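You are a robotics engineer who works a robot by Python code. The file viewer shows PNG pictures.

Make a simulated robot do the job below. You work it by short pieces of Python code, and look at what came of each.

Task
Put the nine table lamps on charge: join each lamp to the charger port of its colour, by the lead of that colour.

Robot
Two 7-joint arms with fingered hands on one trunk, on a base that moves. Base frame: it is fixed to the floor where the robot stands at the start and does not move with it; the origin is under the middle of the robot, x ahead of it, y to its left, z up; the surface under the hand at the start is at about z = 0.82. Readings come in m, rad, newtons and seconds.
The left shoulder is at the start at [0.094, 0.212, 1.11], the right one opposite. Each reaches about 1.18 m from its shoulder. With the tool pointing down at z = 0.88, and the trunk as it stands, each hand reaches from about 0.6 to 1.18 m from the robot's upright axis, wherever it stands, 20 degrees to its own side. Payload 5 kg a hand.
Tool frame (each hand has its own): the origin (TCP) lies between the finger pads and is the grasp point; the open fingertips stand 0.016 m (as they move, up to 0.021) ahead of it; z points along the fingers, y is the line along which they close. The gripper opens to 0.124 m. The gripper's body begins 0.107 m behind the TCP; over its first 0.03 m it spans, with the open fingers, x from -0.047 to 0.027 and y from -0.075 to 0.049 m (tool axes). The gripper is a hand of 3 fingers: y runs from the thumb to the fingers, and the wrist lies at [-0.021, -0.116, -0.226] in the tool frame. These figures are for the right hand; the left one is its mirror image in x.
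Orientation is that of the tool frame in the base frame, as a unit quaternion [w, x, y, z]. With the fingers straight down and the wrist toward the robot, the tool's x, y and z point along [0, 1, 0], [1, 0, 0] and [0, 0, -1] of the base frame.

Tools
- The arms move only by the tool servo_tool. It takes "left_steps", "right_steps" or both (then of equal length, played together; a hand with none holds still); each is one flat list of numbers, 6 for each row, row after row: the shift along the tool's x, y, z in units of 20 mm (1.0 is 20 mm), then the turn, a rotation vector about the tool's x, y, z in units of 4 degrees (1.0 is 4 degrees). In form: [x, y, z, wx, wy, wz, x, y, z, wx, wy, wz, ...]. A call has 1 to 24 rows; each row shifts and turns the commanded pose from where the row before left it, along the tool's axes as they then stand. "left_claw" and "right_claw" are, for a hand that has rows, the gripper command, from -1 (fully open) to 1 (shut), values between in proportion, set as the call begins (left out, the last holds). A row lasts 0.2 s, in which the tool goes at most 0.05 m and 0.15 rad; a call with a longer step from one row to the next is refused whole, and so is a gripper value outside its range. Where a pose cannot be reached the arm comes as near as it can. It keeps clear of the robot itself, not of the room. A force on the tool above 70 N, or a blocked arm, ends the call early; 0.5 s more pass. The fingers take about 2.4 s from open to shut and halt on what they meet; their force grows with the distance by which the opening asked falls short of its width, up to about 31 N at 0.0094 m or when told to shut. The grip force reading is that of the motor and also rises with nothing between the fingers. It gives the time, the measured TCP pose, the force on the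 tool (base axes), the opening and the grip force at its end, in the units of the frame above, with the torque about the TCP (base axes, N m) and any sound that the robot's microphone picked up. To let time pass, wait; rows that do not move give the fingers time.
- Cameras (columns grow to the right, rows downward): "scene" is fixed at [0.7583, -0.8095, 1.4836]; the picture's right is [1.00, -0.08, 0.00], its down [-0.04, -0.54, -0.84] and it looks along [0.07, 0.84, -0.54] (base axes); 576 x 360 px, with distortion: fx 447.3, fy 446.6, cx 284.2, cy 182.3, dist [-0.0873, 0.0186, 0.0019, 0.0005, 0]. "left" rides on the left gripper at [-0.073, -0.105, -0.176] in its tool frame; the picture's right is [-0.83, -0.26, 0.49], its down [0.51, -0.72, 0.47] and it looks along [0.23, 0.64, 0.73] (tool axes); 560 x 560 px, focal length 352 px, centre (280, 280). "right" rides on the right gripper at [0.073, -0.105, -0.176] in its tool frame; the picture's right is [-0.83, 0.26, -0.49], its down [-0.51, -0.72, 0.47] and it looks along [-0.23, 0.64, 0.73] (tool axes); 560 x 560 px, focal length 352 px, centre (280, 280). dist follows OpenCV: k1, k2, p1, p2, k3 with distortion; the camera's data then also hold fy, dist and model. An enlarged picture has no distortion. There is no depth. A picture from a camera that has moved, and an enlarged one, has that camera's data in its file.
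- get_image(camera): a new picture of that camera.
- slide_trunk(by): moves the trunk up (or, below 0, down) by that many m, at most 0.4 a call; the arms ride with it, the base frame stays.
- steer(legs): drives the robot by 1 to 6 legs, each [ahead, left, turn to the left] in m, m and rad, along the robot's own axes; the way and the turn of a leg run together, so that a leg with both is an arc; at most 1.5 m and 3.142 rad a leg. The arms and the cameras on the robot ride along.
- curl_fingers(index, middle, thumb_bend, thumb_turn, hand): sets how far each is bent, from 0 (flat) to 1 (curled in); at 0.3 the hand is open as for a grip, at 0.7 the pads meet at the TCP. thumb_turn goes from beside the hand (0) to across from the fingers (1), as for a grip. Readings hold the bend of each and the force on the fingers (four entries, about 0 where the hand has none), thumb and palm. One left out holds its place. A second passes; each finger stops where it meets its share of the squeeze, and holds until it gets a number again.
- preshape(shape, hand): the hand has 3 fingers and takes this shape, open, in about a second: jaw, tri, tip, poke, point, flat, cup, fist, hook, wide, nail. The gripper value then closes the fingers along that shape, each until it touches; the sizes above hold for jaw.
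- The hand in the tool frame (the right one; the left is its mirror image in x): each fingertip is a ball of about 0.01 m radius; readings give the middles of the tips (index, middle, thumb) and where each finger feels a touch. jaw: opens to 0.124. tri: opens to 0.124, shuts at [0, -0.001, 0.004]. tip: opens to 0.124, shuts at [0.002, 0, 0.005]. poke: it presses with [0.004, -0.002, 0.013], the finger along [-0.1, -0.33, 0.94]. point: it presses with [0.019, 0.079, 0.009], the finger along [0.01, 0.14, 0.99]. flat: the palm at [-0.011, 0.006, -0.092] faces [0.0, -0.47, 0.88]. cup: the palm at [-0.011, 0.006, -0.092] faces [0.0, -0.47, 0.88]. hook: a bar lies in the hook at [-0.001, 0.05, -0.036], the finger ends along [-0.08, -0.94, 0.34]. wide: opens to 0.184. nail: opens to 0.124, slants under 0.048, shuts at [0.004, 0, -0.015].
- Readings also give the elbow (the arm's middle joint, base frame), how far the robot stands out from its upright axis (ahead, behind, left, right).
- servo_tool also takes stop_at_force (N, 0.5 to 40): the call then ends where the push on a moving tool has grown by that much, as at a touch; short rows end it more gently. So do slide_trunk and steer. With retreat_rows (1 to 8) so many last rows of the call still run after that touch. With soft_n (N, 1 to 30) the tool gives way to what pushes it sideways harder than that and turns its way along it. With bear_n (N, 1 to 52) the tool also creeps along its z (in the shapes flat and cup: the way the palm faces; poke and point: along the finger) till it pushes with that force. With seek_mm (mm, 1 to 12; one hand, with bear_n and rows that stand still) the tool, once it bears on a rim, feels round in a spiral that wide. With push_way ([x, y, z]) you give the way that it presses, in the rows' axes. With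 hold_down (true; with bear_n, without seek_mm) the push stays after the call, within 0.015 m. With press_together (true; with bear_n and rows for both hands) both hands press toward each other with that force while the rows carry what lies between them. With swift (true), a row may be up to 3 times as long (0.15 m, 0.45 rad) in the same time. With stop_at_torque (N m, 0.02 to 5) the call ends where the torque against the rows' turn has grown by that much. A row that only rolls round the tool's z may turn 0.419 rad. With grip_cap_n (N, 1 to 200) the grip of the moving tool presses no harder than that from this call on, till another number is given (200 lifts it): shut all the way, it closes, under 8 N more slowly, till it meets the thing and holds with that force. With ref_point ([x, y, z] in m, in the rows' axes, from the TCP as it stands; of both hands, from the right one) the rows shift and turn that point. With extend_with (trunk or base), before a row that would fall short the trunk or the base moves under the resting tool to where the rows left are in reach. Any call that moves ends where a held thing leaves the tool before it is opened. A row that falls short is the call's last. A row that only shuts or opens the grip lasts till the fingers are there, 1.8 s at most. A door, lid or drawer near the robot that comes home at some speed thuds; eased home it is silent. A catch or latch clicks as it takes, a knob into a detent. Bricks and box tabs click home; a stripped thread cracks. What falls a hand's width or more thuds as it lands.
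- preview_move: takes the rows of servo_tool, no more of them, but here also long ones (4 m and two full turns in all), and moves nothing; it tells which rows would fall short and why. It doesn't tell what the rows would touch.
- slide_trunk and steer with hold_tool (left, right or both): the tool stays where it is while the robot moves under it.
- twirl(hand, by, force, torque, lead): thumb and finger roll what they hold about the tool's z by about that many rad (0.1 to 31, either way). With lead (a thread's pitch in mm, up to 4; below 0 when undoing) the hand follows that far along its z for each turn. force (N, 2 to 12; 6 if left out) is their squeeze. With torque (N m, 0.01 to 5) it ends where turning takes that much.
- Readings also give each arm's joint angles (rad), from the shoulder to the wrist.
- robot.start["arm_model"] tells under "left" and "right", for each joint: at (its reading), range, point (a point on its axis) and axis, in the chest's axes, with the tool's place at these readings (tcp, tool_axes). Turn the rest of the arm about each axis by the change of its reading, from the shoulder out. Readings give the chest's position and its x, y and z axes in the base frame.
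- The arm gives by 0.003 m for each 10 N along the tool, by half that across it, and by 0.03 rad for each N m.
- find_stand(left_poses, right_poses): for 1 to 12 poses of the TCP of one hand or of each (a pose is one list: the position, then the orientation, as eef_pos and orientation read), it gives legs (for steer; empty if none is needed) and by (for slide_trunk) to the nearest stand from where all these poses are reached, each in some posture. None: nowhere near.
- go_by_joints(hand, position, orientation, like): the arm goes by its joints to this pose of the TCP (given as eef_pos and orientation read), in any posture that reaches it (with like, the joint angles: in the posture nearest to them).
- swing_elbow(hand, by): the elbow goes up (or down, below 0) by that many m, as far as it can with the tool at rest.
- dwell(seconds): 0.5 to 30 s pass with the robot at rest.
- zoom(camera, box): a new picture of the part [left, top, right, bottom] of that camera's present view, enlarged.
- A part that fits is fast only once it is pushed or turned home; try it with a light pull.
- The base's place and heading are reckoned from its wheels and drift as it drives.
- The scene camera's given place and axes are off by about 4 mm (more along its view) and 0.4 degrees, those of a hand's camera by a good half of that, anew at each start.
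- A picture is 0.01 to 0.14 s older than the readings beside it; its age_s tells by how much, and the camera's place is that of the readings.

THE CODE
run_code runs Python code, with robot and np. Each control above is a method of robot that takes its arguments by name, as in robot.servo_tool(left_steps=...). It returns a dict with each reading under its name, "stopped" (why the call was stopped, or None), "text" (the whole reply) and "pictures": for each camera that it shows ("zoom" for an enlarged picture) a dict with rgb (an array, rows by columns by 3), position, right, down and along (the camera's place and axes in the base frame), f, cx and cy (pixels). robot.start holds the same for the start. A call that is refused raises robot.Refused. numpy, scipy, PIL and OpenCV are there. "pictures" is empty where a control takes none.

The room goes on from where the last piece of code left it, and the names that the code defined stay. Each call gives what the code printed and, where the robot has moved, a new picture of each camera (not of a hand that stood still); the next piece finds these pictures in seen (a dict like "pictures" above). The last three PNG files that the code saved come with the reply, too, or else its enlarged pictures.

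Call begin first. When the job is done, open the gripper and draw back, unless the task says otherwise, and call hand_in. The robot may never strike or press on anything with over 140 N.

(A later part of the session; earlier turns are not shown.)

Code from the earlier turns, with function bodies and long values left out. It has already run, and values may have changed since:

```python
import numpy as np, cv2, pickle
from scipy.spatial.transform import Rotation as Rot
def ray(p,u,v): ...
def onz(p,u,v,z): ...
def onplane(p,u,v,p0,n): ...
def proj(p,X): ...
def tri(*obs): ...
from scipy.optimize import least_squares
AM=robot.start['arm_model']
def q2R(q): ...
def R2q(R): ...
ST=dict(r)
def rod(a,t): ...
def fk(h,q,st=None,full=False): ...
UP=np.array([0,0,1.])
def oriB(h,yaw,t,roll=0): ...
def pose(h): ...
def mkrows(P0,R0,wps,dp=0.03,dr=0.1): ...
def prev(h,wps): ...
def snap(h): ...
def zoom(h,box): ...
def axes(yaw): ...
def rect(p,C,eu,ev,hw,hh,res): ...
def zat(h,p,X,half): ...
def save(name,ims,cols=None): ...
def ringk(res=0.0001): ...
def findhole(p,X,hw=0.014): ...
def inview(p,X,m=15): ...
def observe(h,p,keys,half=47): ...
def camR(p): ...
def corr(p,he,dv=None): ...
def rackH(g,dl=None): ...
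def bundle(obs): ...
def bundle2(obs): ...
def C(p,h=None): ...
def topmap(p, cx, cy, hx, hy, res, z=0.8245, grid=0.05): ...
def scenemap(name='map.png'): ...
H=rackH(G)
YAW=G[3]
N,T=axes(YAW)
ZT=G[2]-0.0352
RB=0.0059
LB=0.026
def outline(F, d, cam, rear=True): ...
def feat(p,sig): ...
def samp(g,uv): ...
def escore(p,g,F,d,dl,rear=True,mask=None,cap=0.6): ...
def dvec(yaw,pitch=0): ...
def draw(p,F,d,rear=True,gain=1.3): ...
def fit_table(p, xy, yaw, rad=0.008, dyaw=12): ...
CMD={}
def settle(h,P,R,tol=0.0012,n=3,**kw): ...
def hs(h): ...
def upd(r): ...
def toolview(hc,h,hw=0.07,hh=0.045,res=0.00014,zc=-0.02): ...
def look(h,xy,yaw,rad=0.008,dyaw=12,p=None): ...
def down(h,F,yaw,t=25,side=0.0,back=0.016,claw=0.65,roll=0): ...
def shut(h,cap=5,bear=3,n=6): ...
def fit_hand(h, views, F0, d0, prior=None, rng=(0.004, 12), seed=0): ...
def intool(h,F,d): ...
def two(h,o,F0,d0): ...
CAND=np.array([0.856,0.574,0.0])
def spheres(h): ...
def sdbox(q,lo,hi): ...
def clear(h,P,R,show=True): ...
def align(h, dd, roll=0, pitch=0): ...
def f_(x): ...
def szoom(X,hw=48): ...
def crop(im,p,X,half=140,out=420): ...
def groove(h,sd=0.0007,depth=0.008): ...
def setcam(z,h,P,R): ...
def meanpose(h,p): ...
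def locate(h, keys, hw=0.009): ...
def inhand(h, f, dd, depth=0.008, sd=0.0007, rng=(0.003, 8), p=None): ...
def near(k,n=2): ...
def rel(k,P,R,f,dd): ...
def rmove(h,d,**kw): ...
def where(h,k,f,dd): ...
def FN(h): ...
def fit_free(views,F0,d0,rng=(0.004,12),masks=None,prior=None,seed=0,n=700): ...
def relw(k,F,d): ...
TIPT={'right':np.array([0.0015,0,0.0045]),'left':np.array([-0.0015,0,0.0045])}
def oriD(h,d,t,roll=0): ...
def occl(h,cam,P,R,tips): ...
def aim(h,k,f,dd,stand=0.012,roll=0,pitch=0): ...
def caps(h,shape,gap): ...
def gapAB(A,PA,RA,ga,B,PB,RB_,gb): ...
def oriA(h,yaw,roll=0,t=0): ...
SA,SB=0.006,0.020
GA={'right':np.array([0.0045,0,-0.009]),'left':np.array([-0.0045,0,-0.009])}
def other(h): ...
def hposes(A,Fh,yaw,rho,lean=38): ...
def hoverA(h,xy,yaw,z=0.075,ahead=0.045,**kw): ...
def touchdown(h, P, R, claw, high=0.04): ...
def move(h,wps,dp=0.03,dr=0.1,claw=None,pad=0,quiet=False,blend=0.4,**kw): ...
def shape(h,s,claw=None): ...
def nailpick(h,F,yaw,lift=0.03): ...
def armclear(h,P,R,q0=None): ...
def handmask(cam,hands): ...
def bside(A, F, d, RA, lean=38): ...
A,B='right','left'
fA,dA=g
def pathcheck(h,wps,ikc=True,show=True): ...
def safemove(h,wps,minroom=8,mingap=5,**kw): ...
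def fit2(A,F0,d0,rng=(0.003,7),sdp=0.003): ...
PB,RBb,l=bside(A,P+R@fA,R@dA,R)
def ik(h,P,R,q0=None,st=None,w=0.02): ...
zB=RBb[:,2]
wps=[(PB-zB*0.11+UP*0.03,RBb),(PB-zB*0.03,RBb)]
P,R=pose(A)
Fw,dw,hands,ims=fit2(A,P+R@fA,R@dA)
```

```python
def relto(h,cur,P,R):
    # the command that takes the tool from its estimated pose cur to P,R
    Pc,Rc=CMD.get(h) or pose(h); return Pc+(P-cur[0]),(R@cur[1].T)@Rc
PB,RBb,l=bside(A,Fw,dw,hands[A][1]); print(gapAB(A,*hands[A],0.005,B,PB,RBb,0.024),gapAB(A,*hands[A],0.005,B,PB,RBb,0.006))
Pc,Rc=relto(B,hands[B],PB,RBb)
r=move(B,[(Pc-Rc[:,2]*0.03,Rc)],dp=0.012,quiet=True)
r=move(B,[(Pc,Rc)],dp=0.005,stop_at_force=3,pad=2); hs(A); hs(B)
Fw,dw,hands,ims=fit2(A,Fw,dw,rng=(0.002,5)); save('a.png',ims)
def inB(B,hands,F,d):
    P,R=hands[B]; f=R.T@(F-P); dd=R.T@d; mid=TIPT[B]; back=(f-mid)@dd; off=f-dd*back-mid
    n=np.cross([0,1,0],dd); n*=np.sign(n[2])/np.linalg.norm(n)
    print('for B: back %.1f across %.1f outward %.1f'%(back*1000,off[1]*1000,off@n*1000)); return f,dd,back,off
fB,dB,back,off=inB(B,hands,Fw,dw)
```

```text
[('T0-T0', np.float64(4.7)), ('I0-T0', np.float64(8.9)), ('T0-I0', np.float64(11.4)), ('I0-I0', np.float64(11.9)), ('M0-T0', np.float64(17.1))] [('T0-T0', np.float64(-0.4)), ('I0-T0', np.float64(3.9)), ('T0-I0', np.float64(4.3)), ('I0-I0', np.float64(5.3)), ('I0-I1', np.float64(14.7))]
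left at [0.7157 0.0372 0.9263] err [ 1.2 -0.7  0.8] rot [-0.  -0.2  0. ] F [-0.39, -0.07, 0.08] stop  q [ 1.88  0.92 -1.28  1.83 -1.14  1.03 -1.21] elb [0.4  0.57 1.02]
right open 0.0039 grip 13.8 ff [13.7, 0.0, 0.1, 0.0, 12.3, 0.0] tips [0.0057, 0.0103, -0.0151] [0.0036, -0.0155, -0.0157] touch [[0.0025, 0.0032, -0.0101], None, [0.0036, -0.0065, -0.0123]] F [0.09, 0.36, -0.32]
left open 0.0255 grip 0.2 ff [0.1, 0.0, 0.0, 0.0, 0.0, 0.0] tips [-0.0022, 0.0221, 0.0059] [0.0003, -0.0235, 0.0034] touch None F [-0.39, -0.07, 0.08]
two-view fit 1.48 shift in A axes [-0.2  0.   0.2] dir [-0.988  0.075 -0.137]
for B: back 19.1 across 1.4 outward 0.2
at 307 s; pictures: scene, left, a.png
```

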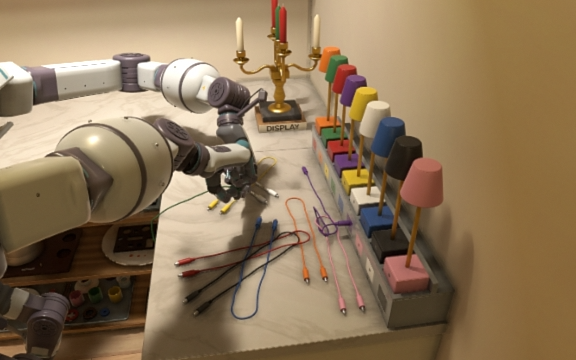

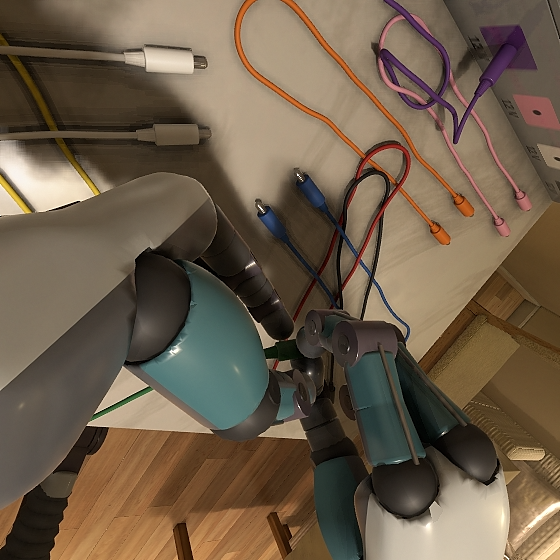

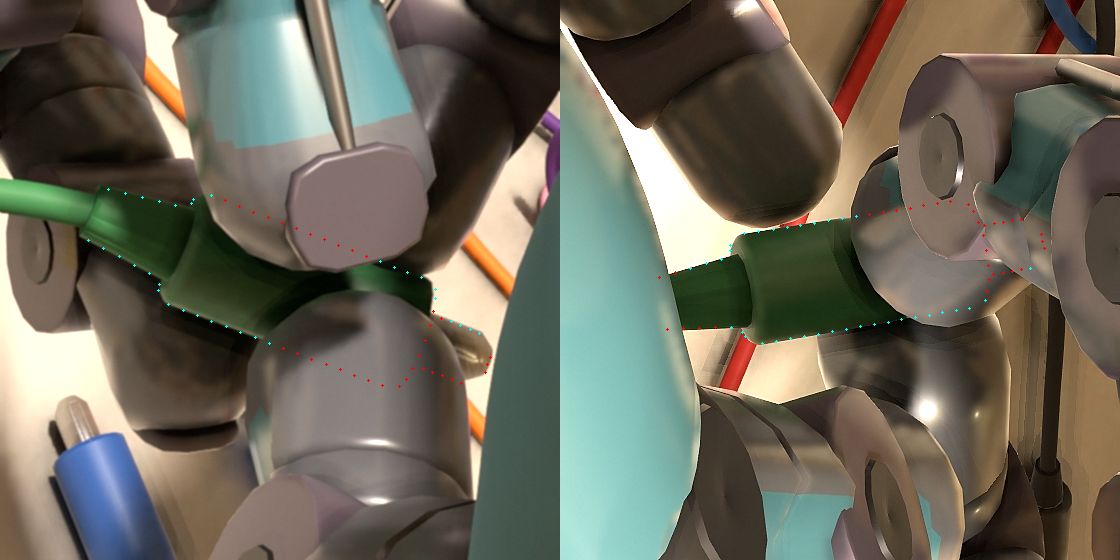

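```python
Rb=hands[B][1]
r=rmove(B,Rb@(off+dB*(back-SB)),pad=1,quiet=True,blend=0)
r=upd(robot.servo_tool(**{B+'_steps':[0]*6*4,B+'_claw':1.0},grip_cap_n=6)); print(r['stopped']); hs(A); hs(B)
ok=ST[B+'_opening']>0.003 and ST[B+'_opening']<0.0105 and min(ST[B+'_finger forces'][0],ST[B+'_finger forces'][4])>2
if ok:
    r=upd(robot.servo_tool(**{B+'_steps':[0]*6*2,B+'_claw':1.0},grip_cap_n=12))
    r=upd(robot.servo_tool(**{A+'_steps':[0]*6*3,A+'_claw':0.65})); print(r['stopped']); hs(A); hs(B)
    Ra=pose(A)[1]
    r=rmove(A,dw*0.03,dp=0.005,stop_at_force=4); hs(B)
    if not r['stopped']:
        r=rmove(A,dw*0.03-Ra[:,2]*0.03-Ra[:,1]*0.06,dp=0.02); hs(B)
        fB,dB,im=inhand(B,fB,dB,depth=0,sd=0.001,rng=(0.004,12)); save('a.png',im)
```

```text
None
right open 0.0038 grip 13.8 ff [13.6, 0.1, 0.1, 0.0, 12.7, 0.0] tips [0.0057, 0.0103, -0.0151] [0.0036, -0.0155, -0.0157] touch [[0.0035, 0.0028, -0.0101], None, [0.0041, -0.0076, -0.013]] F [-0.17, 0.08, 0.58]
left open 0.0072 grip 6.1 ff [6.0, 0.0, 0.0, 0.0, 4.2, 0.0] tips [-0.0025, 0.0136, 0.0048] [-0.0004, -0.0144, 0.003] touch [[-0.0031, 0.0058, 0.0053], None, [-0.0004, -0.0058, 0.0029]] F [0.1, 0.13, 0.04]
None
right open 0.0246 grip 0.0 ff [0.0, 0.0, 0.0, 0.1, 0.1, 0.0] tips [0.0053, 0.0223, -0.0155] [0.0033, -0.0207, -0.0161] touch None F [-0.13, 0.22, 1.06]
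left open 0.0081 grip 12.1 ff [10.8, 0.0, 0.1, 0.0, 10.7, 0.0] tips [-0.003, 0.0114, 0.0048] [0.0012, -0.0143, 0.0034] touch [[-0.0017, 0.0047, 0.0046], None, [0.0, -0.006, 0.0042]] F [0.32, -0.01, 0.12]
right at [0.7492 0.0002 0.9223] err [-0.   2.2  0.9] rot [ 0.1 -0.1 -0.1] F [-1.3, 0.3, -0.1] stop  q [ 2.58  0.72 -2.06  2.06 -2.29  0.64 -1.94] elb [ 0.45 -0.5   1.24]
left open 0.0063 grip 12.2 ff [11.3, 0.1, 0.0, 0.0, 11.2, 0.0] tips [-0.0031, 0.0122, 0.0062] [0.0009, -0.0147, 0.0034] touch [[-0.0013, 0.0049, 0.0042], None, [-0.0001, -0.0066, 0.0044]] F [-0.3, 0.2, 0.9]
right at [ 0.7131 -0.0616  0.9394] err [-0.1  0.8 -0.1] rot [ 0.1 -0.1 -0. ] F [0.0, -0.5, 0.2] stop  q [ 2.62  0.89 -2.05  2.17 -2.22  0.66 -2.06] elb [ 0.4  -0.57  1.23]
left open 0.0063 grip 12.5 ff [11.2, 0.1, 0.1, 0.0, 11.1, 0.1] tips [-0.0031, 0.0122, 0.0062] [0.0003, -0.015, 0.003] touch [[-0.0025, 0.0055, 0.0043], None, [-0.0001, -0.0064, 0.0043]] F [0.8, -0.2, -0.3]
fit 0.75 in tool: front [-0.0171 -0.0046  0.0164] dir [-0.8066 -0.1256  0.5776] lean 35.6 side -7.2 back 19.9 off [ 0.3 -0.7  0.3]
at 318 s; pictures: scene, right, left, a.png
```

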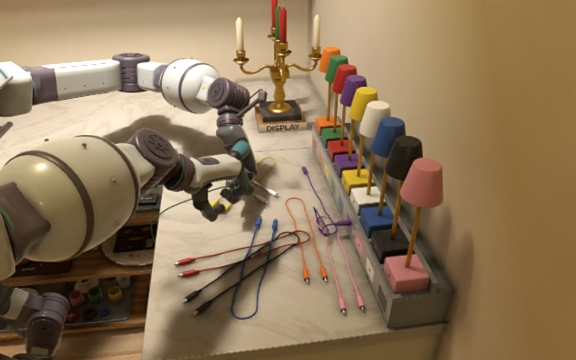

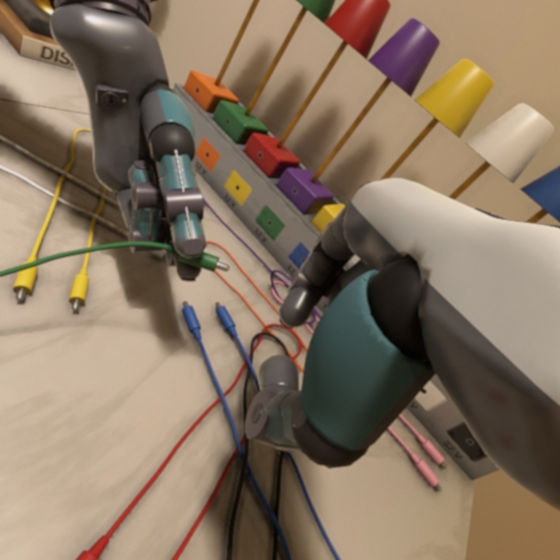

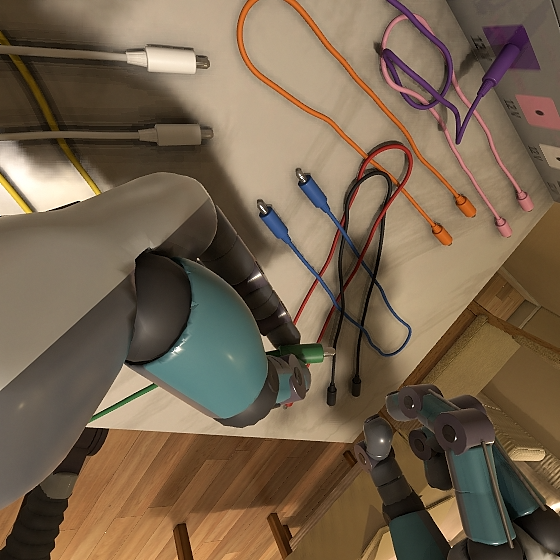

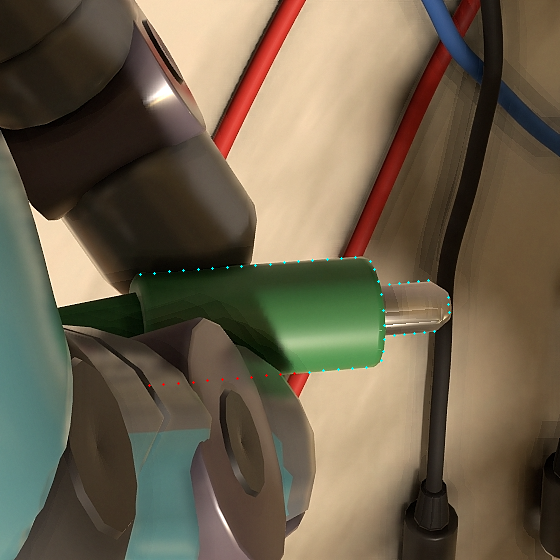

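```python
WAIT={'right':([0.62,-0.30,1.02],oriA('right',-80)),'left':([0.62,0.26,1.04],oriA('left',80))}
def measure(h,k,f,dd,rng=(0.003,8)):
    (Pv,Rv),p,ims=locate(h,near(k)); f,dd,im=inhand(h,f,dd,depth=0.0,sd=0.001,p=p,rng=rng); o=rel(k,Pv,Rv,f,dd)
    return (Pv,Rv),f,dd,o,im
def stage(h,k,f,dd,roll=0,via=None,cap=28):
    P,R=aim(h,k,f,dd,0.014,roll); clear(h,H[k]-R@f,R)
    up=0.03 if k[0]=='P' else 0.005
    wps=(via or [])+[(P-N*0.07+UP*up,R),(P-N*0.015,R)]
    safemove(h,wps,dp=0.022,dr=0.08,quiet=True,minroom=5)
    r=move(h,[(P,R)],dp=0.008,pad=4,quiet=True,claw=1.0,grip_cap_n=cap); hs(h)
    cur,f,dd,o,im=measure(h,k,f,dd,rng=(0.004,10))
    d=cur[1]@dd
    if np.degrees(np.arccos(d@N))>2.5:
        P,R=aim(h,k,f,dd,0.012,roll); a=clear(h,H[k]-R@f,R)
        r=move(h,[relto(h,cur,P,R)],dp=0.005,dr=0.04,pad=2,quiet=True,blend=0)
        cur,f,dd,o,im=measure(h,k,f,dd)
    return cur,f,dd,o,im
safemove(A,[WAIT[A]],quiet=True)
k='Pgreen'
cur,fB,dB,o,im=stage(B,k,fB,dB,roll=-10)
b=szoom(cur[0]+cur[1]@fB); save('a.png',[im,crop(draw(b,cur[0]+cur[1]@fB,cur[1]@dB),b,cur[0]+cur[1]@fB,90,560)]); print(ST[B+'_joint angles'])
```

```text
clear [(16, 'thk', 'rack'), (22, 'dip', 'rack'), (22, 'thk', 'base'), (28, 'dip', 'base')] [(35, 'mpip', 'table')]
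left open 0.0049 grip 27.9 ff [27.3, 0.0, 0.0, 0.0, 27.2, 0.0] tips [-0.0026, 0.011, 0.0053] [0.0009, -0.0147, 0.0034] touch [[-0.0025, 0.0052, 0.0049], None, [0.0003, -0.006, 0.0037]] F [-0.48, 0.14, -0.24]
sockets ['Porange', 'Lgreen', 'Pyellow', 'Lred', 'Pgreen', 'Lpurple', 'Pblue', 'Lyellow'] shift [ 0.2  0.8 -0.2] res 0.5
fit 0.70 in tool: front [-0.0168 -0.006   0.0158] dir [-0.8141 -0.1802  0.5521] lean 34.1 side -10.4 back 20.1 off [ 0.4 -0.5  0.4]
pin tip (in,left,up) mm [-13.5  -1.8   0.1] yaw -3.1 pitch 1.9
clear [(12, 'thk', 'rack'), (18, 'cam', 'shade'), (18, 'thk', 'base'), (23, 'dip', 'rack')] [(36, 'mpip', 'table')]
sockets ['Porange', 'Lgreen', 'Pyellow', 'Lred', 'Pgreen', 'Lpurple', 'Pblue', 'Lyellow'] shift [0.7 1.1 0.1] res 0.7
fit 0.72 in tool: front [-0.0171 -0.0056  0.0158] dir [-0.8152 -0.1688  0.554 ] lean 34.2 side -9.7 back 20.2 off [ 0.3 -0.3  0.3]
pin tip (in,left,up) mm [-12.3   0.4  -0.2] yaw 0.8 pitch -0.2
[2.253, 0.389, -1.813, 1.435, -2.054, 1.738, -0.049]
at 330 s; pictures: scene, right, left, a.png
```

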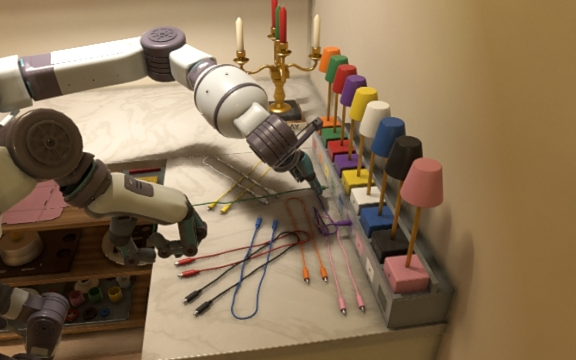

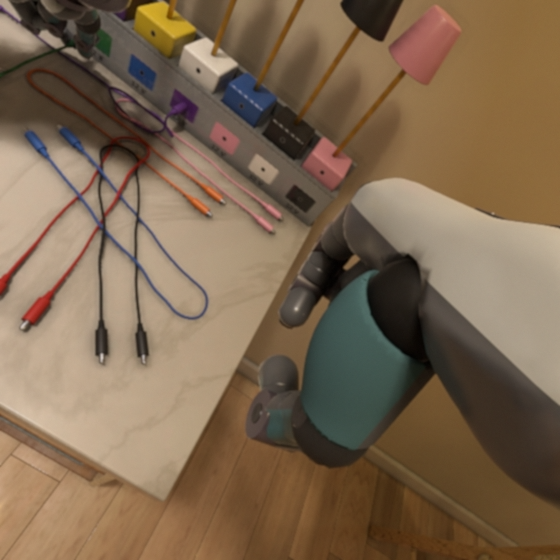

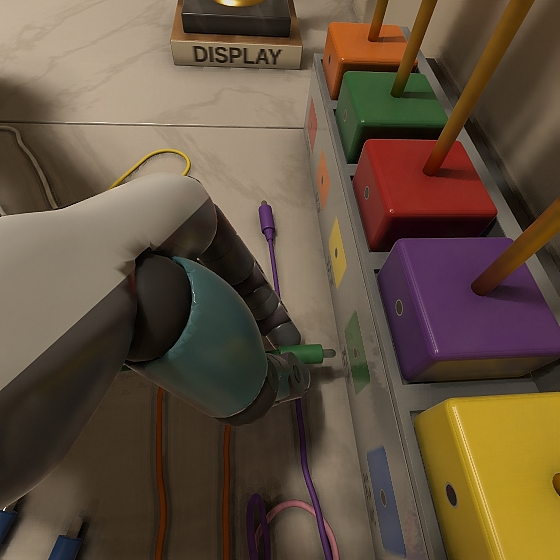

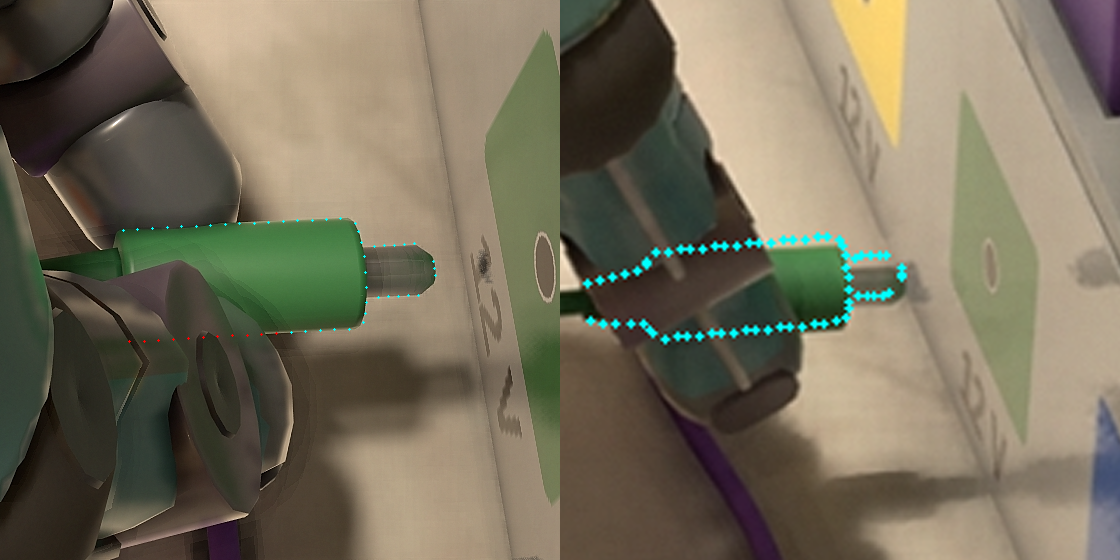

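```python
def joint(h,k,cur,f,dd,p=None):
    P,R=cur; F0=P+R@f; d0=R@dd
    pc=setcam(p or snap(h),h,P,R); a=setcam(zat(h,pc,F0-d0*0.008,50),h,P,R); b=szoom(F0)
    hands={h:cur,other(h):pose(other(h))}; ms=[]
    O=outline(F0,d0,a['position'])[0]; w=occl(h,a['position'],P,R,ST[h+'_fingertips'])(O)*(((O-F0)@d0)>-0.0255); ms.append(lambda X,w=w:w)
    O=outline(F0,d0,b['position'])[0]; w2=handmask(b['position'],hands)(O)*(((O-F0)@d0)>-0.009); ms.append(lambda X,w=w2:w)
    pr=lambda F,d:0.01*(np.sum((F-F0)**2)/0.002**2+np.sum((d-d0)**2)/0.04**2)
    F,d,s,_=fit_free([a,b],F0,d0,rng=(0.002,3),masks=ms,prior=pr,n=300); ims=[]
    for v,m in zip([a,b],ms):
        im=np.clip(v['rgb']*1.3,0,255).astype(np.uint8).copy(); O=outline(F,d,v['position'])[0]
        if v is b: im=crop(im,b,F,80,560); uv=(proj(b,O)-proj(b,F))*3.5+280
        else: uv=proj(v,O)
        for (u,w),kk in zip(uv,m(O)): cv2.circle(im,(int(u),int(w)),1,(0,255,255) if kk else (255,0,0),-1)
        ims.append(im)
    print('joint fit %.2f, scene points %d'%(s,w2.sum()),end=' '); f2,d2=R.T@(F-P),R.T@d
    print('moved in tool',((f2-f)*1000).round(1),end=' ')
    return f2,d2,rel(k,P,R,f2,d2),ims
f2,d2,o2,ims=joint(B,k,cur,fB,dB); save('a.png',ims)
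```

```text
joint fit 1.29, scene points 32 moved in tool [0.5 0.9 1.8] pin tip (in,left,up) mm [-11.9   1.1  -2.2] yaw 0.6 pitch -0.9
at 330 s; pictures: a.png
```

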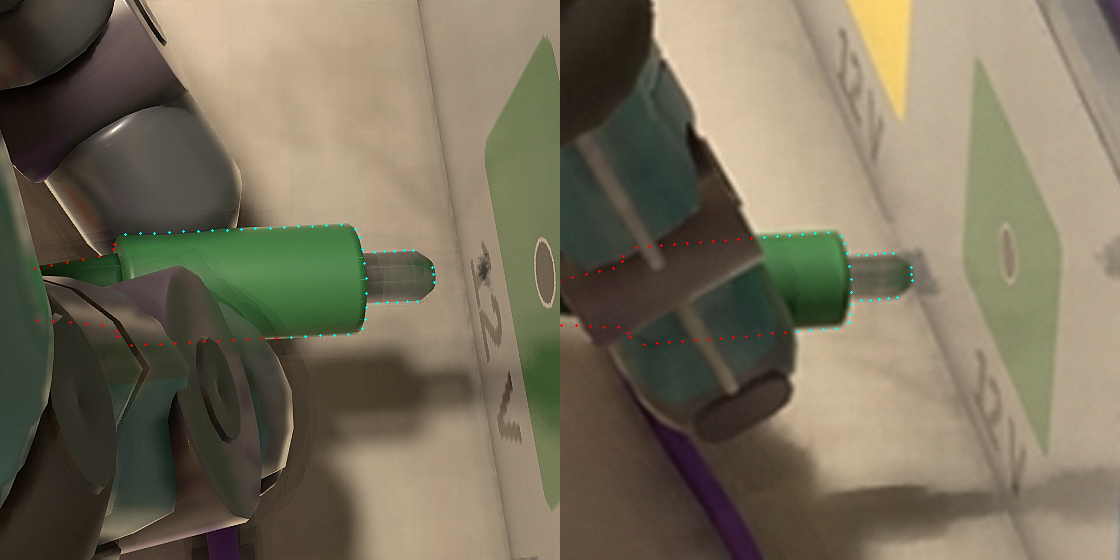

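```python
def push(h,k,o,fmax=13.5):
    P0=pose(h)[0]; log=[]
    def depth(): return (o[0]+(pose(h)[0]-P0)@N)*1000
    def step(mm,dp=0.001,pad=3):
        r=rmove(h,N*mm/1000,dp=dp,pad=pad,quiet=True,blend=0); F=FN(h); log.append('%.1f:%.1f(%.1f,%.1f)'%(depth(),-F[0],F[1],F[2]))
        if r['stopped']: print(log); raise RuntimeError(r['stopped'])
        return -F[0]
    rmove(h,N*(-o[0]-0.003)-T*o[1]-UP*o[2],dp=0.004,pad=1,quiet=True,blend=0)
    tot=-3; F=step(4.5); tot+=4.5
    while tot<22:
        mm=2 if F<9 else 1
        F=step(mm); tot+=mm
        if F>7 and depth()<1.8: print(log); print('on the rim'); return False
        if F>fmax: break
    print(log); hs(h)
    return depth()>7.5
ok=push(B,k,o2); print(ok)
z=zoom(B,[250,290,370,410]); z=szoom(H[k])
```

```text
!! heard: snap
['0.8:0.4(-0.4,-0.0)', '2.6:2.7(-0.7,-0.1)', '4.1:4.1(-0.3,0.1)', '2.6:6.2(-0.3,-0.4)', '4.4:8.6(-0.3,-0.0)', '7.6:10.2(0.2,-1.3)', '8.1:10.8(-0.1,-1.6)', '10.2:10.0(-0.7,-1.0)', '10.3:11.9(0.1,-1.6)', '10.6:14.2(0.5,-1.5)']
left open 0.0047 grip 27.7 ff [29.1, 0.0, 0.1, 0.0, 28.0, 0.0] tips [-0.0028, 0.0121, 0.0054] [-0.0004, -0.0132, 0.0024] touch [[-0.0017, 0.0061, 0.0053], None, [-0.0012, -0.0055, 0.0028]] F [-14.17, -0.4, -1.49]
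True
at 343 s; pictures: scene, left, 576_zoom.png, 577_zoom.png
```

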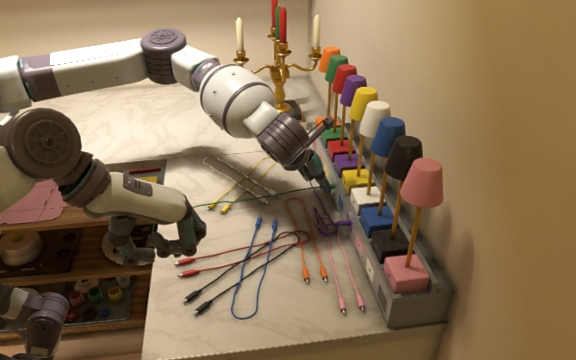

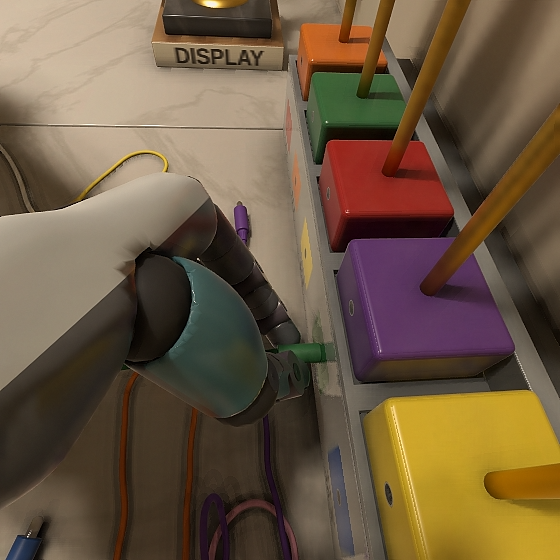

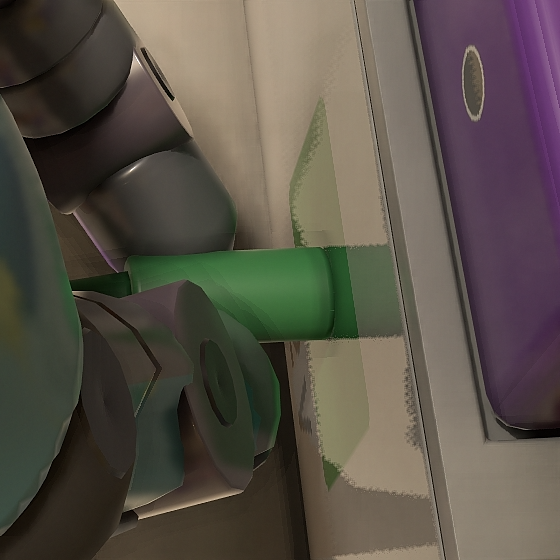

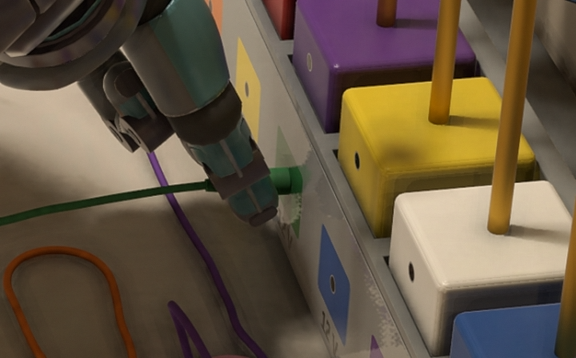

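```python
def release(h,k):
    F=-FN(h)[0]
    rmove(h,-N*min(0.006,max(0,F)/2300),dp=0.002,pad=2,quiet=True,blend=0); print('after easing',FN(h).round(1))
    upd(robot.servo_tool(**{h+'_steps':[0]*6*3,h+'_claw':0.6})); CMD[h]=pose(h)
    r=rmove(h,-N*0.012+UP*0.028,dp=0.006,stop_at_force=4,quiet=True)
    if r['stopped']: raise RuntimeError(r['stopped'])
    rmove(h,-N*0.06+UP*0.025,dp=0.02,pad=2,quiet=True)
    z=zat(h,snap(h),H[k]-N*0.015,50); return z['rgb']
def rake(h,xy,to,yaw=None,t=30,gap=0.022):
    # closed fingertips go down behind xy and draw it to 'to'
    xy=np.array(xy,float); to=np.array(to,float); u=(to-xy)/np.linalg.norm(to-xy)
    R=oriB(h,YAW if yaw is None else yaw,t); c=R@TIPT[h]
    P=np.r_[xy-u*gap-c[:2],ZT+0.019]; Q=np.r_[to-u*0.014-c[:2],ZT+0.019]
    shape(h,'tip'); safemove(h,[(P+UP*0.07+np.r_[u,0]*0.02,R),(P+UP*0.025,R)],claw=1.0,grip_cap_n=4,quiet=True,minroom=4)
    r=move(h,[(P,R)],dp=0.004,stop_at_force=3,quiet=True)
    if r['stopped']:
        print('touched at',pose(h)[0]-P); hs(h)
        if pose(h)[0][2]-P[2]>0.003: rmove(h,UP*0.04); return False
        P[2]=Q[2]=pose(h)[0][2]+0.001; move(h,[(P,R)],quiet=True)
    r=move(h,[(Q,R)],dp=0.005,stop_at_force=5)
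    rmove(h,UP*0.012-np.r_[u,0]*0.004,dp=0.006,quiet=True); rmove(h,UP*0.05,quiet=True,pad=1)
    return True
im=release(B,k)
p=snap('left'); F,yaw,s,im2=look('left',(0.907,0.255),98,p=p); save('a.png',[im,im2])
c=(F-dvec(yaw)*0.017)[:2]
rake('left',c,c+np.array([-0.085,-0.005]))
```

```text
after easing [-1.8 -1.3 -1. ]
plug front [0.9057 0.2672 0.8252] yaw 97.6 score 0.68
left at [0.8371 0.2462 0.8399] err [3.7 0.2 1.6] rot [ 0.2 -0.  -0.1] F [-0.3, -0.1, -0.5] stop stopped in row 19 (left hand): the force on the tool changed by as much as was asked; the  q [ 2.39  0.65 -2.03  1.79 -2.14  1.69 -0.16] elb [0.49 0.47 1.17]
at 359 s; pictures: scene, right, left, a.png
```

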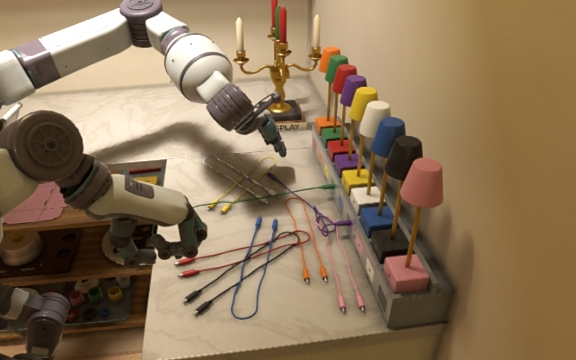

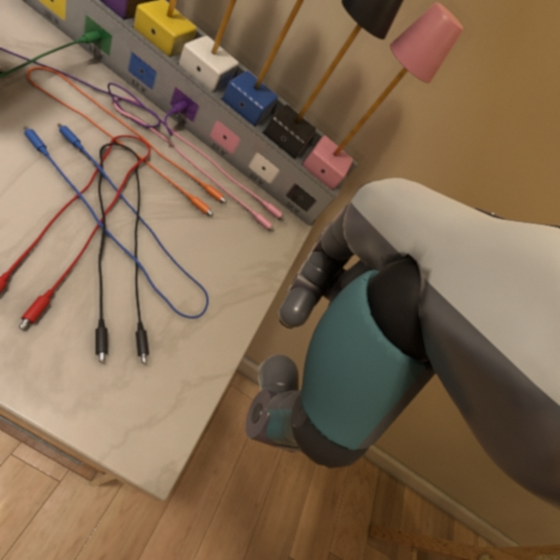

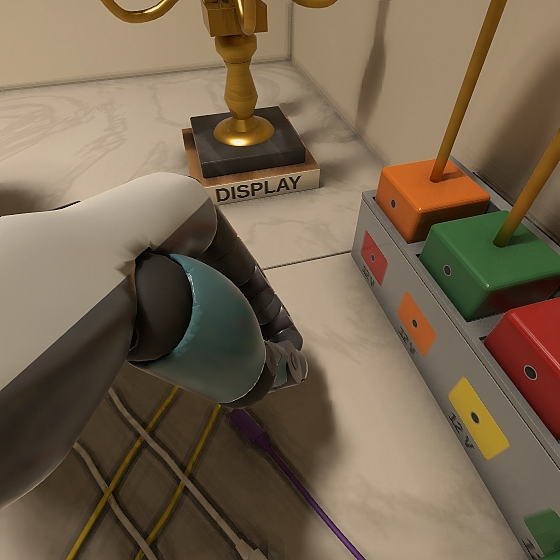

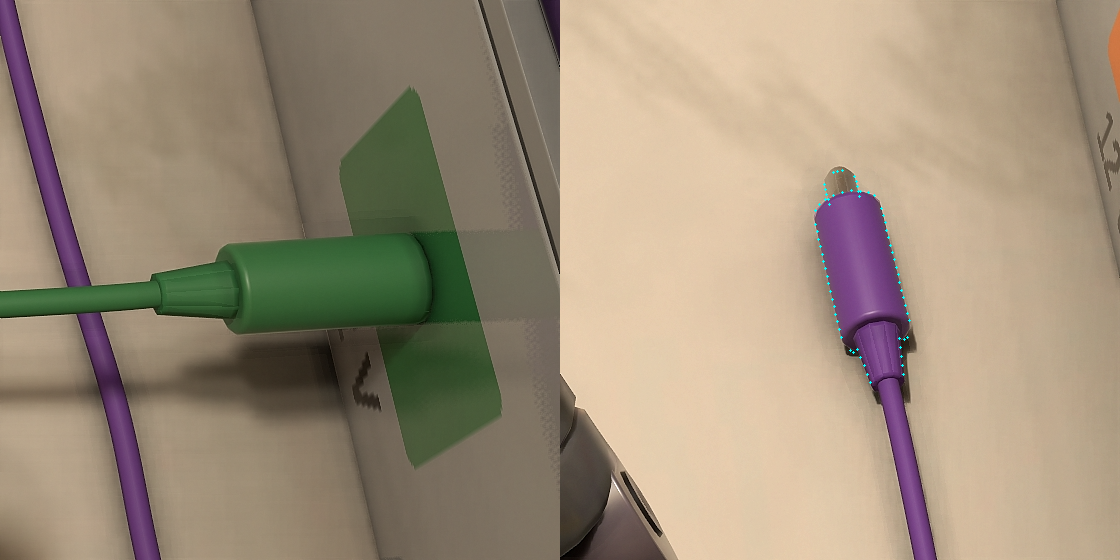

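```python
def px(h,p,uv_tip,uv_rear):
    q=C(p,h); a=onz(q,*uv_tip,ZT+RB); b=onz(q,*uv_rear,ZT+RB); d=a-b
    return ((a+b)/2)[:2],np.degrees(np.arctan2(d[1],d[0]))
xy,yaw=px('left',seen['left']|{'tcp':pose('left')},(236,414),(262,443)); print(xy,yaw)
def hover(h,xy,yaw,via=None,z=0.075,sh='nail'):
    wps=(via or [])+[(np.r_[np.array(xy)+dvec(yaw)[:2]*0.04,ZT+z],oriA(h,yaw))]
    safemove(h,wps,pad=2,quiet=True,dp=0.035)
    if ST[h+'_shape']!=sh or abs(ST[h+'_opening']-0.022)>0.008:
        shape(h,sh); upd(robot.servo_tool(**{h+'_steps':[0]*12,h+'_claw':0.65}))
    print('q',ST[h+'_joint angles'])
hover('left',xy,yaw,via=[([0.80,0.24,0.95],oriA('left',135))])
F,yaw,s,im=look('left',xy,yaw,rad=0.012,dyaw=18); save('a.png',im)
```

```text
[0.8126 0.2341] 122.62695003233037
q [2.557, 0.869, -2.039, 1.913, -2.053, 1.358, -1.45]
plug front [0.8051 0.25   0.8252] yaw 122.3 score 0.83
at 366 s; pictures: scene, left, a.png
```

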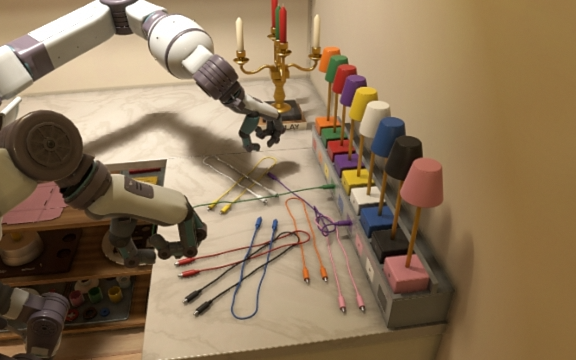

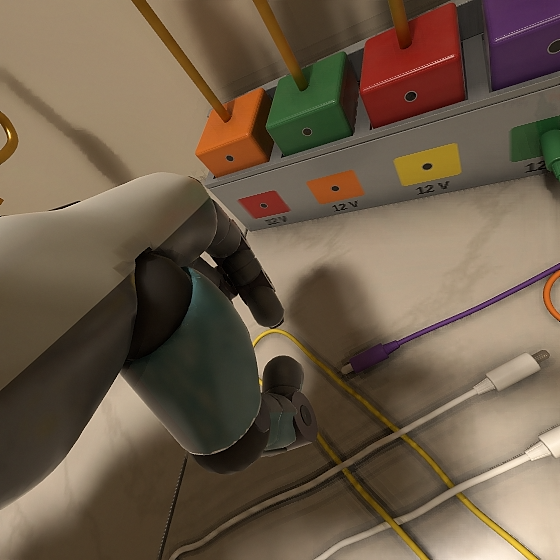

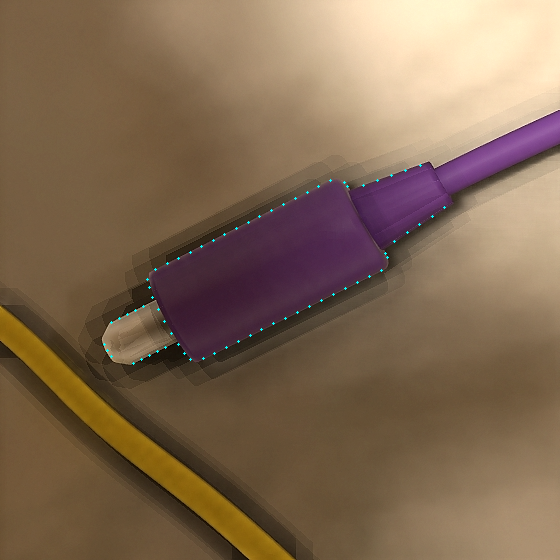

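```python
def slide(h,F,yaw,to,toyaw=None,back=0.015,claw=0.7):
    # light tip pinch; 'to' is where the middle of the body should end up
    toyaw=yaw if toyaw is None else toyaw; shape(h,'tip'); c=TIPT[h][0]
    R=oriA(h,yaw); P=F-dvec(yaw)*back-R[:,0]*c; P[2]=ZT+0.0165
    clear(h,P,R)
    r=touchdown(h,P,R,claw)
    if pose(h)[0][2]-P[2]>0.003: print('too high'); rmove(h,UP*0.04); return False
    r=shut(h,cap=4,bear=2,n=2); z=pose(h)[0][2]+0.002
    R2=oriA(h,toyaw); Q=np.r_[to,z]-dvec(toyaw)*(back-LB/2)-R2[:,0]*c
    r=move(h,[(pose(h)[0]+UP*0.002,None),(Q,R2)],dp=0.01,dr=0.1,quiet=True); hs(h)
    upd(robot.servo_tool(**{h+'_steps':[0]*6,h+'_claw':0.68}))
    rmove(h,UP*0.035,dp=0.012,quiet=True); return True
c=(F-dvec(yaw)*0.013)[:2]; to=c+np.array([0.024,0.0])
slide('left',F,yaw,to,115,back=0.018)
hover('left',to,115)
F,yaw,s,im=look('left',to,115,rad=0.01,dyaw=18); save('a.png',im)
```

```text
clear [(72, 'pip', 'rack'), (78, 'pip', 'base'), (91, 'mcp', 'base'), (91, 'mcp', 'rack')] [(24, 'dip', 'table')]
down: off plan [ 0.4 -0.1  3. ] touch [[-0.0055, 0.0206, 0.0178], None, None]
too high
left at [0.8143 0.2372 0.8758] err [ 0.   1.3 -3. ] rot [-0.1  0.1 -0. ] F [0.3, -0.1, -0.1] stop  q [ 2.54  0.79 -2.05  1.85 -2.05  1.33 -1.42] elb [0.44 0.53 1.22]
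q [2.574, 0.876, -2.061, 1.857, -2.054, 1.237, -1.611]
plug front [0.8246 0.2434 0.8252] yaw 103.2 score 0.20
at 380 s; pictures: scene, left, a.png
```

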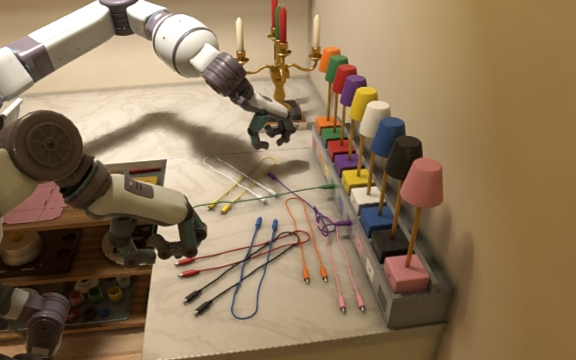

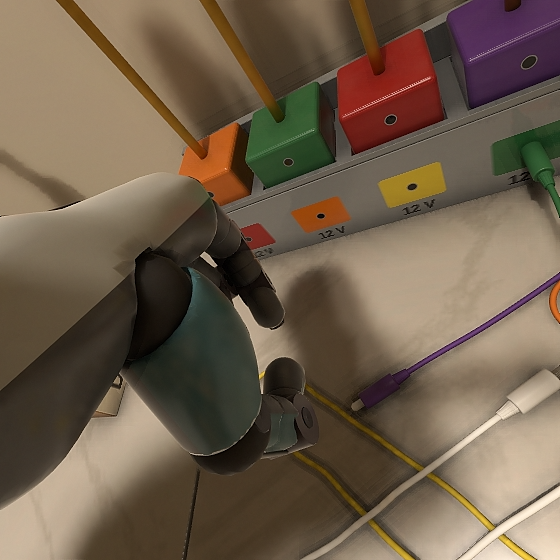

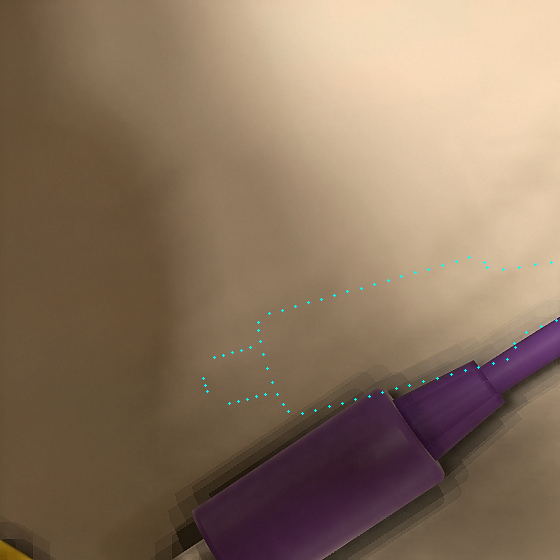

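```python
def slide(h,F,yaw,to,toyaw=None,back=0.015,claw=0.7):
    toyaw=yaw if toyaw is None else toyaw; shape(h,'tip'); c=TIPT[h][0]
    R=oriA(h,yaw); P=F-dvec(yaw)*back-R[:,0]*c; P[2]=ZT+0.0175
    if clear(h,P,R,False)[0][0]<2: clear(h,P,R); raise RuntimeError('no room')
    r=touchdown(h,P,R,claw)
    if pose(h)[0][2]-P[2]>0.004: rmove(h,UP*0.04); raise RuntimeError('too high')
    r=shut(h,cap=4,bear=2,n=2); z=pose(h)[0][2]+0.002
    R2=oriA(h,toyaw); Q=np.r_[to,z]-dvec(toyaw)*(back-LB/2)-R2[:,0]*c
    r=move(h,[(pose(h)[0]+UP*0.002,None),(Q,R2)],dp=0.01,dr=0.1,quiet=True); hs(h)
    upd(robot.servo_tool(**{h+'_steps':[0]*6,h+'_claw':0.68}))
    rmove(h,UP*0.035,dp=0.012,quiet=True); return True
F,yaw,s,im=look('left',c,122)
slide('left',F,yaw,to,115,back=0.018)
hover('left',to,115)
F,yaw,s,im=look('left',to,115,rad=0.01,dyaw=18); save('a.png',im)
```

```text
plug front [0.8027 0.2501 0.8252] yaw 122.2 score 0.84
down: off plan [-0.5  1.6  0.5] touch [[-0.006, 0.0221, 0.0173], None, None]
None [0.811  0.2377 0.8369]
left open 0.0051 grip 4.6 ff [4.3, 0.0, 0.1, 0.0, 3.2, 0.0] tips [-0.0029, 0.0122, 0.0047] [0.0004, -0.013, 0.0035] touch [[-0.0033, 0.0068, 0.0101], None, [-0.0008, -0.0049, 0.0083]] F [0.23, 0.29, 0.96]
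left open 0.0046 grip 3.8 ff [3.2, 0.0, 0.0, 0.1, 3.1, 0.0] tips [-0.0029, 0.0122, 0.0047] [0.0004, -0.013, 0.0035] touch [[-0.0017, 0.005, 0.0078], None, [-0.0011, -0.0051, 0.0078]] F [0.3, -0.3, -0.7]
q [2.576, 0.874, -2.059, 1.85, -2.042, 1.232, -1.621]
plug front [0.8324 0.2481 0.8252] yaw 111.4 score 0.80
at 398 s; pictures: scene, a.png
```

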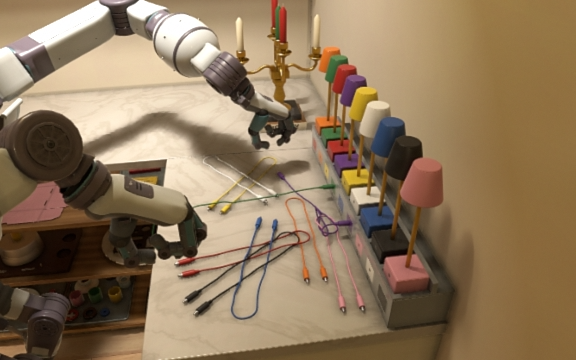

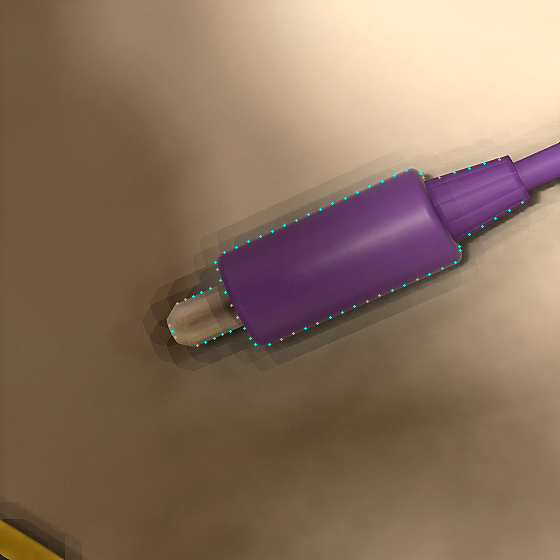

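```python
def nailpick(h,F,yaw,lift=0.03):
    R=oriA(h,yaw); P=F-dvec(yaw)*SA-R[:,0]*GA[h][0]; P[2]=ZT-0.0045
    c=[o for o in clear(h,P,R,False) if o[2]!='table'][0]
    if c[0]<3: print(c); raise RuntimeError('no room')
    r=touchdown(h,P,R,0.65)
    if pose(h)[0][2]-P[2]>0.0035: hs(h); rmove(h,UP*0.04); raise RuntimeError('too high')
    r=shut(h,cap=5,bear=3,n=4)
    if not 0.004<ST[h+'_opening']<0.011: raise RuntimeError('odd opening')
    Pg,Rg=pose(h); f,dd=Rg.T@(F-Pg),Rg.T@dvec(yaw)
    r=rmove(h,UP*0.006,dp=0.003,quiet=True,claw=1.0,grip_cap_n=12)
    if r['stopped']: raise RuntimeError(r['stopped'])
    r=rmove(h,UP*(lift-0.006),dp=0.008,quiet=True,pad=1); hs(h)
    if r['stopped']: raise RuntimeError(r['stopped'])
    return np.array([f[0],-0.0018,-0.0105]),dd
def present(A,g,Fh,yaw,via=None,rho=15):
    sg=1 if A=='right' else -1; RA=oriA(A,yaw,sg*rho)
    P=pose(A)[0].copy(); P[2]=max(P[2],Fh[2]-0.04)
    safemove(A,[(P,None)]+(via or [])+[(np.array(Fh)-RA@g[0],RA)],dp=0.02,dr=0.08,pad=1,quiet=True); hs(A)
def approach(A,g,via=None,lean=42):
    B=other(A); shape(B,'tip'); P,R=pose(A); F0,d0=P+R@g[0],R@g[1]
    PB,RBb,l=bside(A,F0,d0,R,lean); zB=RBb[:,2]; sx=1 if B=='left' else -1
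    safemove(B,(via or [])+[(PB-zB*0.10+UP*0.03,RBb),(PB-zB*0.055+sx*RBb[:,0]*0.012,RBb)],claw=0.6,dp=0.028,pad=2,quiet=True)
    Fw,dw,hands,ims=fit2(A,F0,d0,rng=(0.004,9))
    PB,RBb,l=bside(A,Fw,dw,hands[A][1],lean); gp=gapAB(A,*hands[A],0.005,B,PB,RBb,0.024)
    if gp[0][1]<1: save('a.png',ims); raise RuntimeError(str(gp))
    Pc,Rc=relto(B,hands[B],PB,RBb)
    move(B,[(Pc-Rc[:,2]*0.03,Rc)],dp=0.012,quiet=True)
    r=move(B,[(Pc,Rc)],dp=0.005,stop_at_force=3,pad=2,quiet=True,blend=0)
    if r['stopped']: hs(A); hs(B); save('a.png',ims); raise RuntimeError(r['stopped'])
    Fw,dw,hands,ims2=fit2(A,Fw,dw,rng=(0.002,5)); save('a.png',[cv2.resize(i,(400,400),interpolation=cv2.INTER_AREA) for i in ims+ims2])
    return Fw,dw,hands
def take(A,Fw,dw,hands):
    B=other(A); fB,dB,back,off=inB(B,hands,Fw,dw); Rb=hands[B][1]; dl=Rb@(off+dB*(back-SB))
    if np.linalg.norm(dl)>0.004: raise RuntimeError('far off')
    rmove(B,dl,pad=1,quiet=True,blend=0); fB=fB-Rb.T@dl
    r=upd(robot.servo_tool(**{B+'_steps':[0]*6*4,B+'_claw':1.0},grip_cap_n=6)); hs(B)
    ok=0.003<ST[B+'_opening']<0.0115 and min(ST[B+'_finger forces'][0],ST[B+'_finger forces'][4])>2
    if not ok: raise RuntimeError('no hold')
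    upd(robot.servo_tool(**{B+'_steps':[0]*6*2,B+'_claw':1.0},grip_cap_n=14))
    upd(robot.servo_tool(**{A+'_steps':[0]*6*3,A+'_claw':0.65}))
    Ra=pose(A)[1]; r=rmove(A,dw*0.03,dp=0.005,stop_at_force=4,quiet=True)
    if r['stopped']: raise RuntimeError(r['stopped'])
    rmove(A,dw*0.03-Ra[:,2]*0.03-Ra[:,1]*0.06,dp=0.02,quiet=True); hs(B)
    dB=dB+np.array([0,-0.1,0]); dB/=np.linalg.norm(dB); fB=fB+np.array([0,-0.003,0])
    fB,dB,im=inhand(B,fB,dB,depth=0,sd=0.001,rng=(0.004,12)); save('b.png',im)
    return fB,dB
A,B='left','right'
g=nailpick(A,F,yaw)
present(A,g,[0.76,0.15,0.925],60)
st=approach(A,g); inB(B,st[2],st[0],st[1])
```

```text
down: off plan [-0.3  0.1  0.2] touch [[-0.01, 0.0149, -0.0037], None, None]
None [0.8323 0.2477 0.815 ]
left open 0.0058 grip 4.5 ff [6.1, 0.0, 0.0, 0.0, 4.5, 0.0] tips [-0.0061, 0.0118, -0.014] [-0.0036, -0.0153, -0.0165] touch [[-0.0072, 0.005, -0.0107], None, [-0.0028, -0.0067, -0.0135]] F [0.4, 0.36, 2.85]
left open 0.0047 grip 12.3 ff [9.4, 0.1, 0.0, 0.0, 9.2, 0.0] tips [-0.006, 0.0108, -0.0139] [-0.0022, -0.014, -0.0173] touch [[-0.0051, 0.0043, -0.0107], None, [-0.003, -0.0066, -0.0122]] F [0.0, -0.3, 0.4]
left open 0.0034 grip 11.8 ff [9.4, 0.1, 0.1, 0.0, 8.6, 0.1] tips [-0.006, 0.0108, -0.0139] [-0.003, -0.0144, -0.0161] touch [[-0.0037, 0.0037, -0.0104], None, [-0.0032, -0.0071, -0.0124]] F [0.1, -0.9, -1.5]
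two-view fit 1.47 shift in A axes [ 0.2 -1.1  1.3] dir [ 0.985  0.038 -0.169]
two-view fit 1.54 shift in A axes [-0.  -0.7 -0.6] dir [ 0.984  0.031 -0.178]
for B: back 22.1 across 1.1 outward 0.9
at 419 s; pictures: scene, right, left, a.png
```

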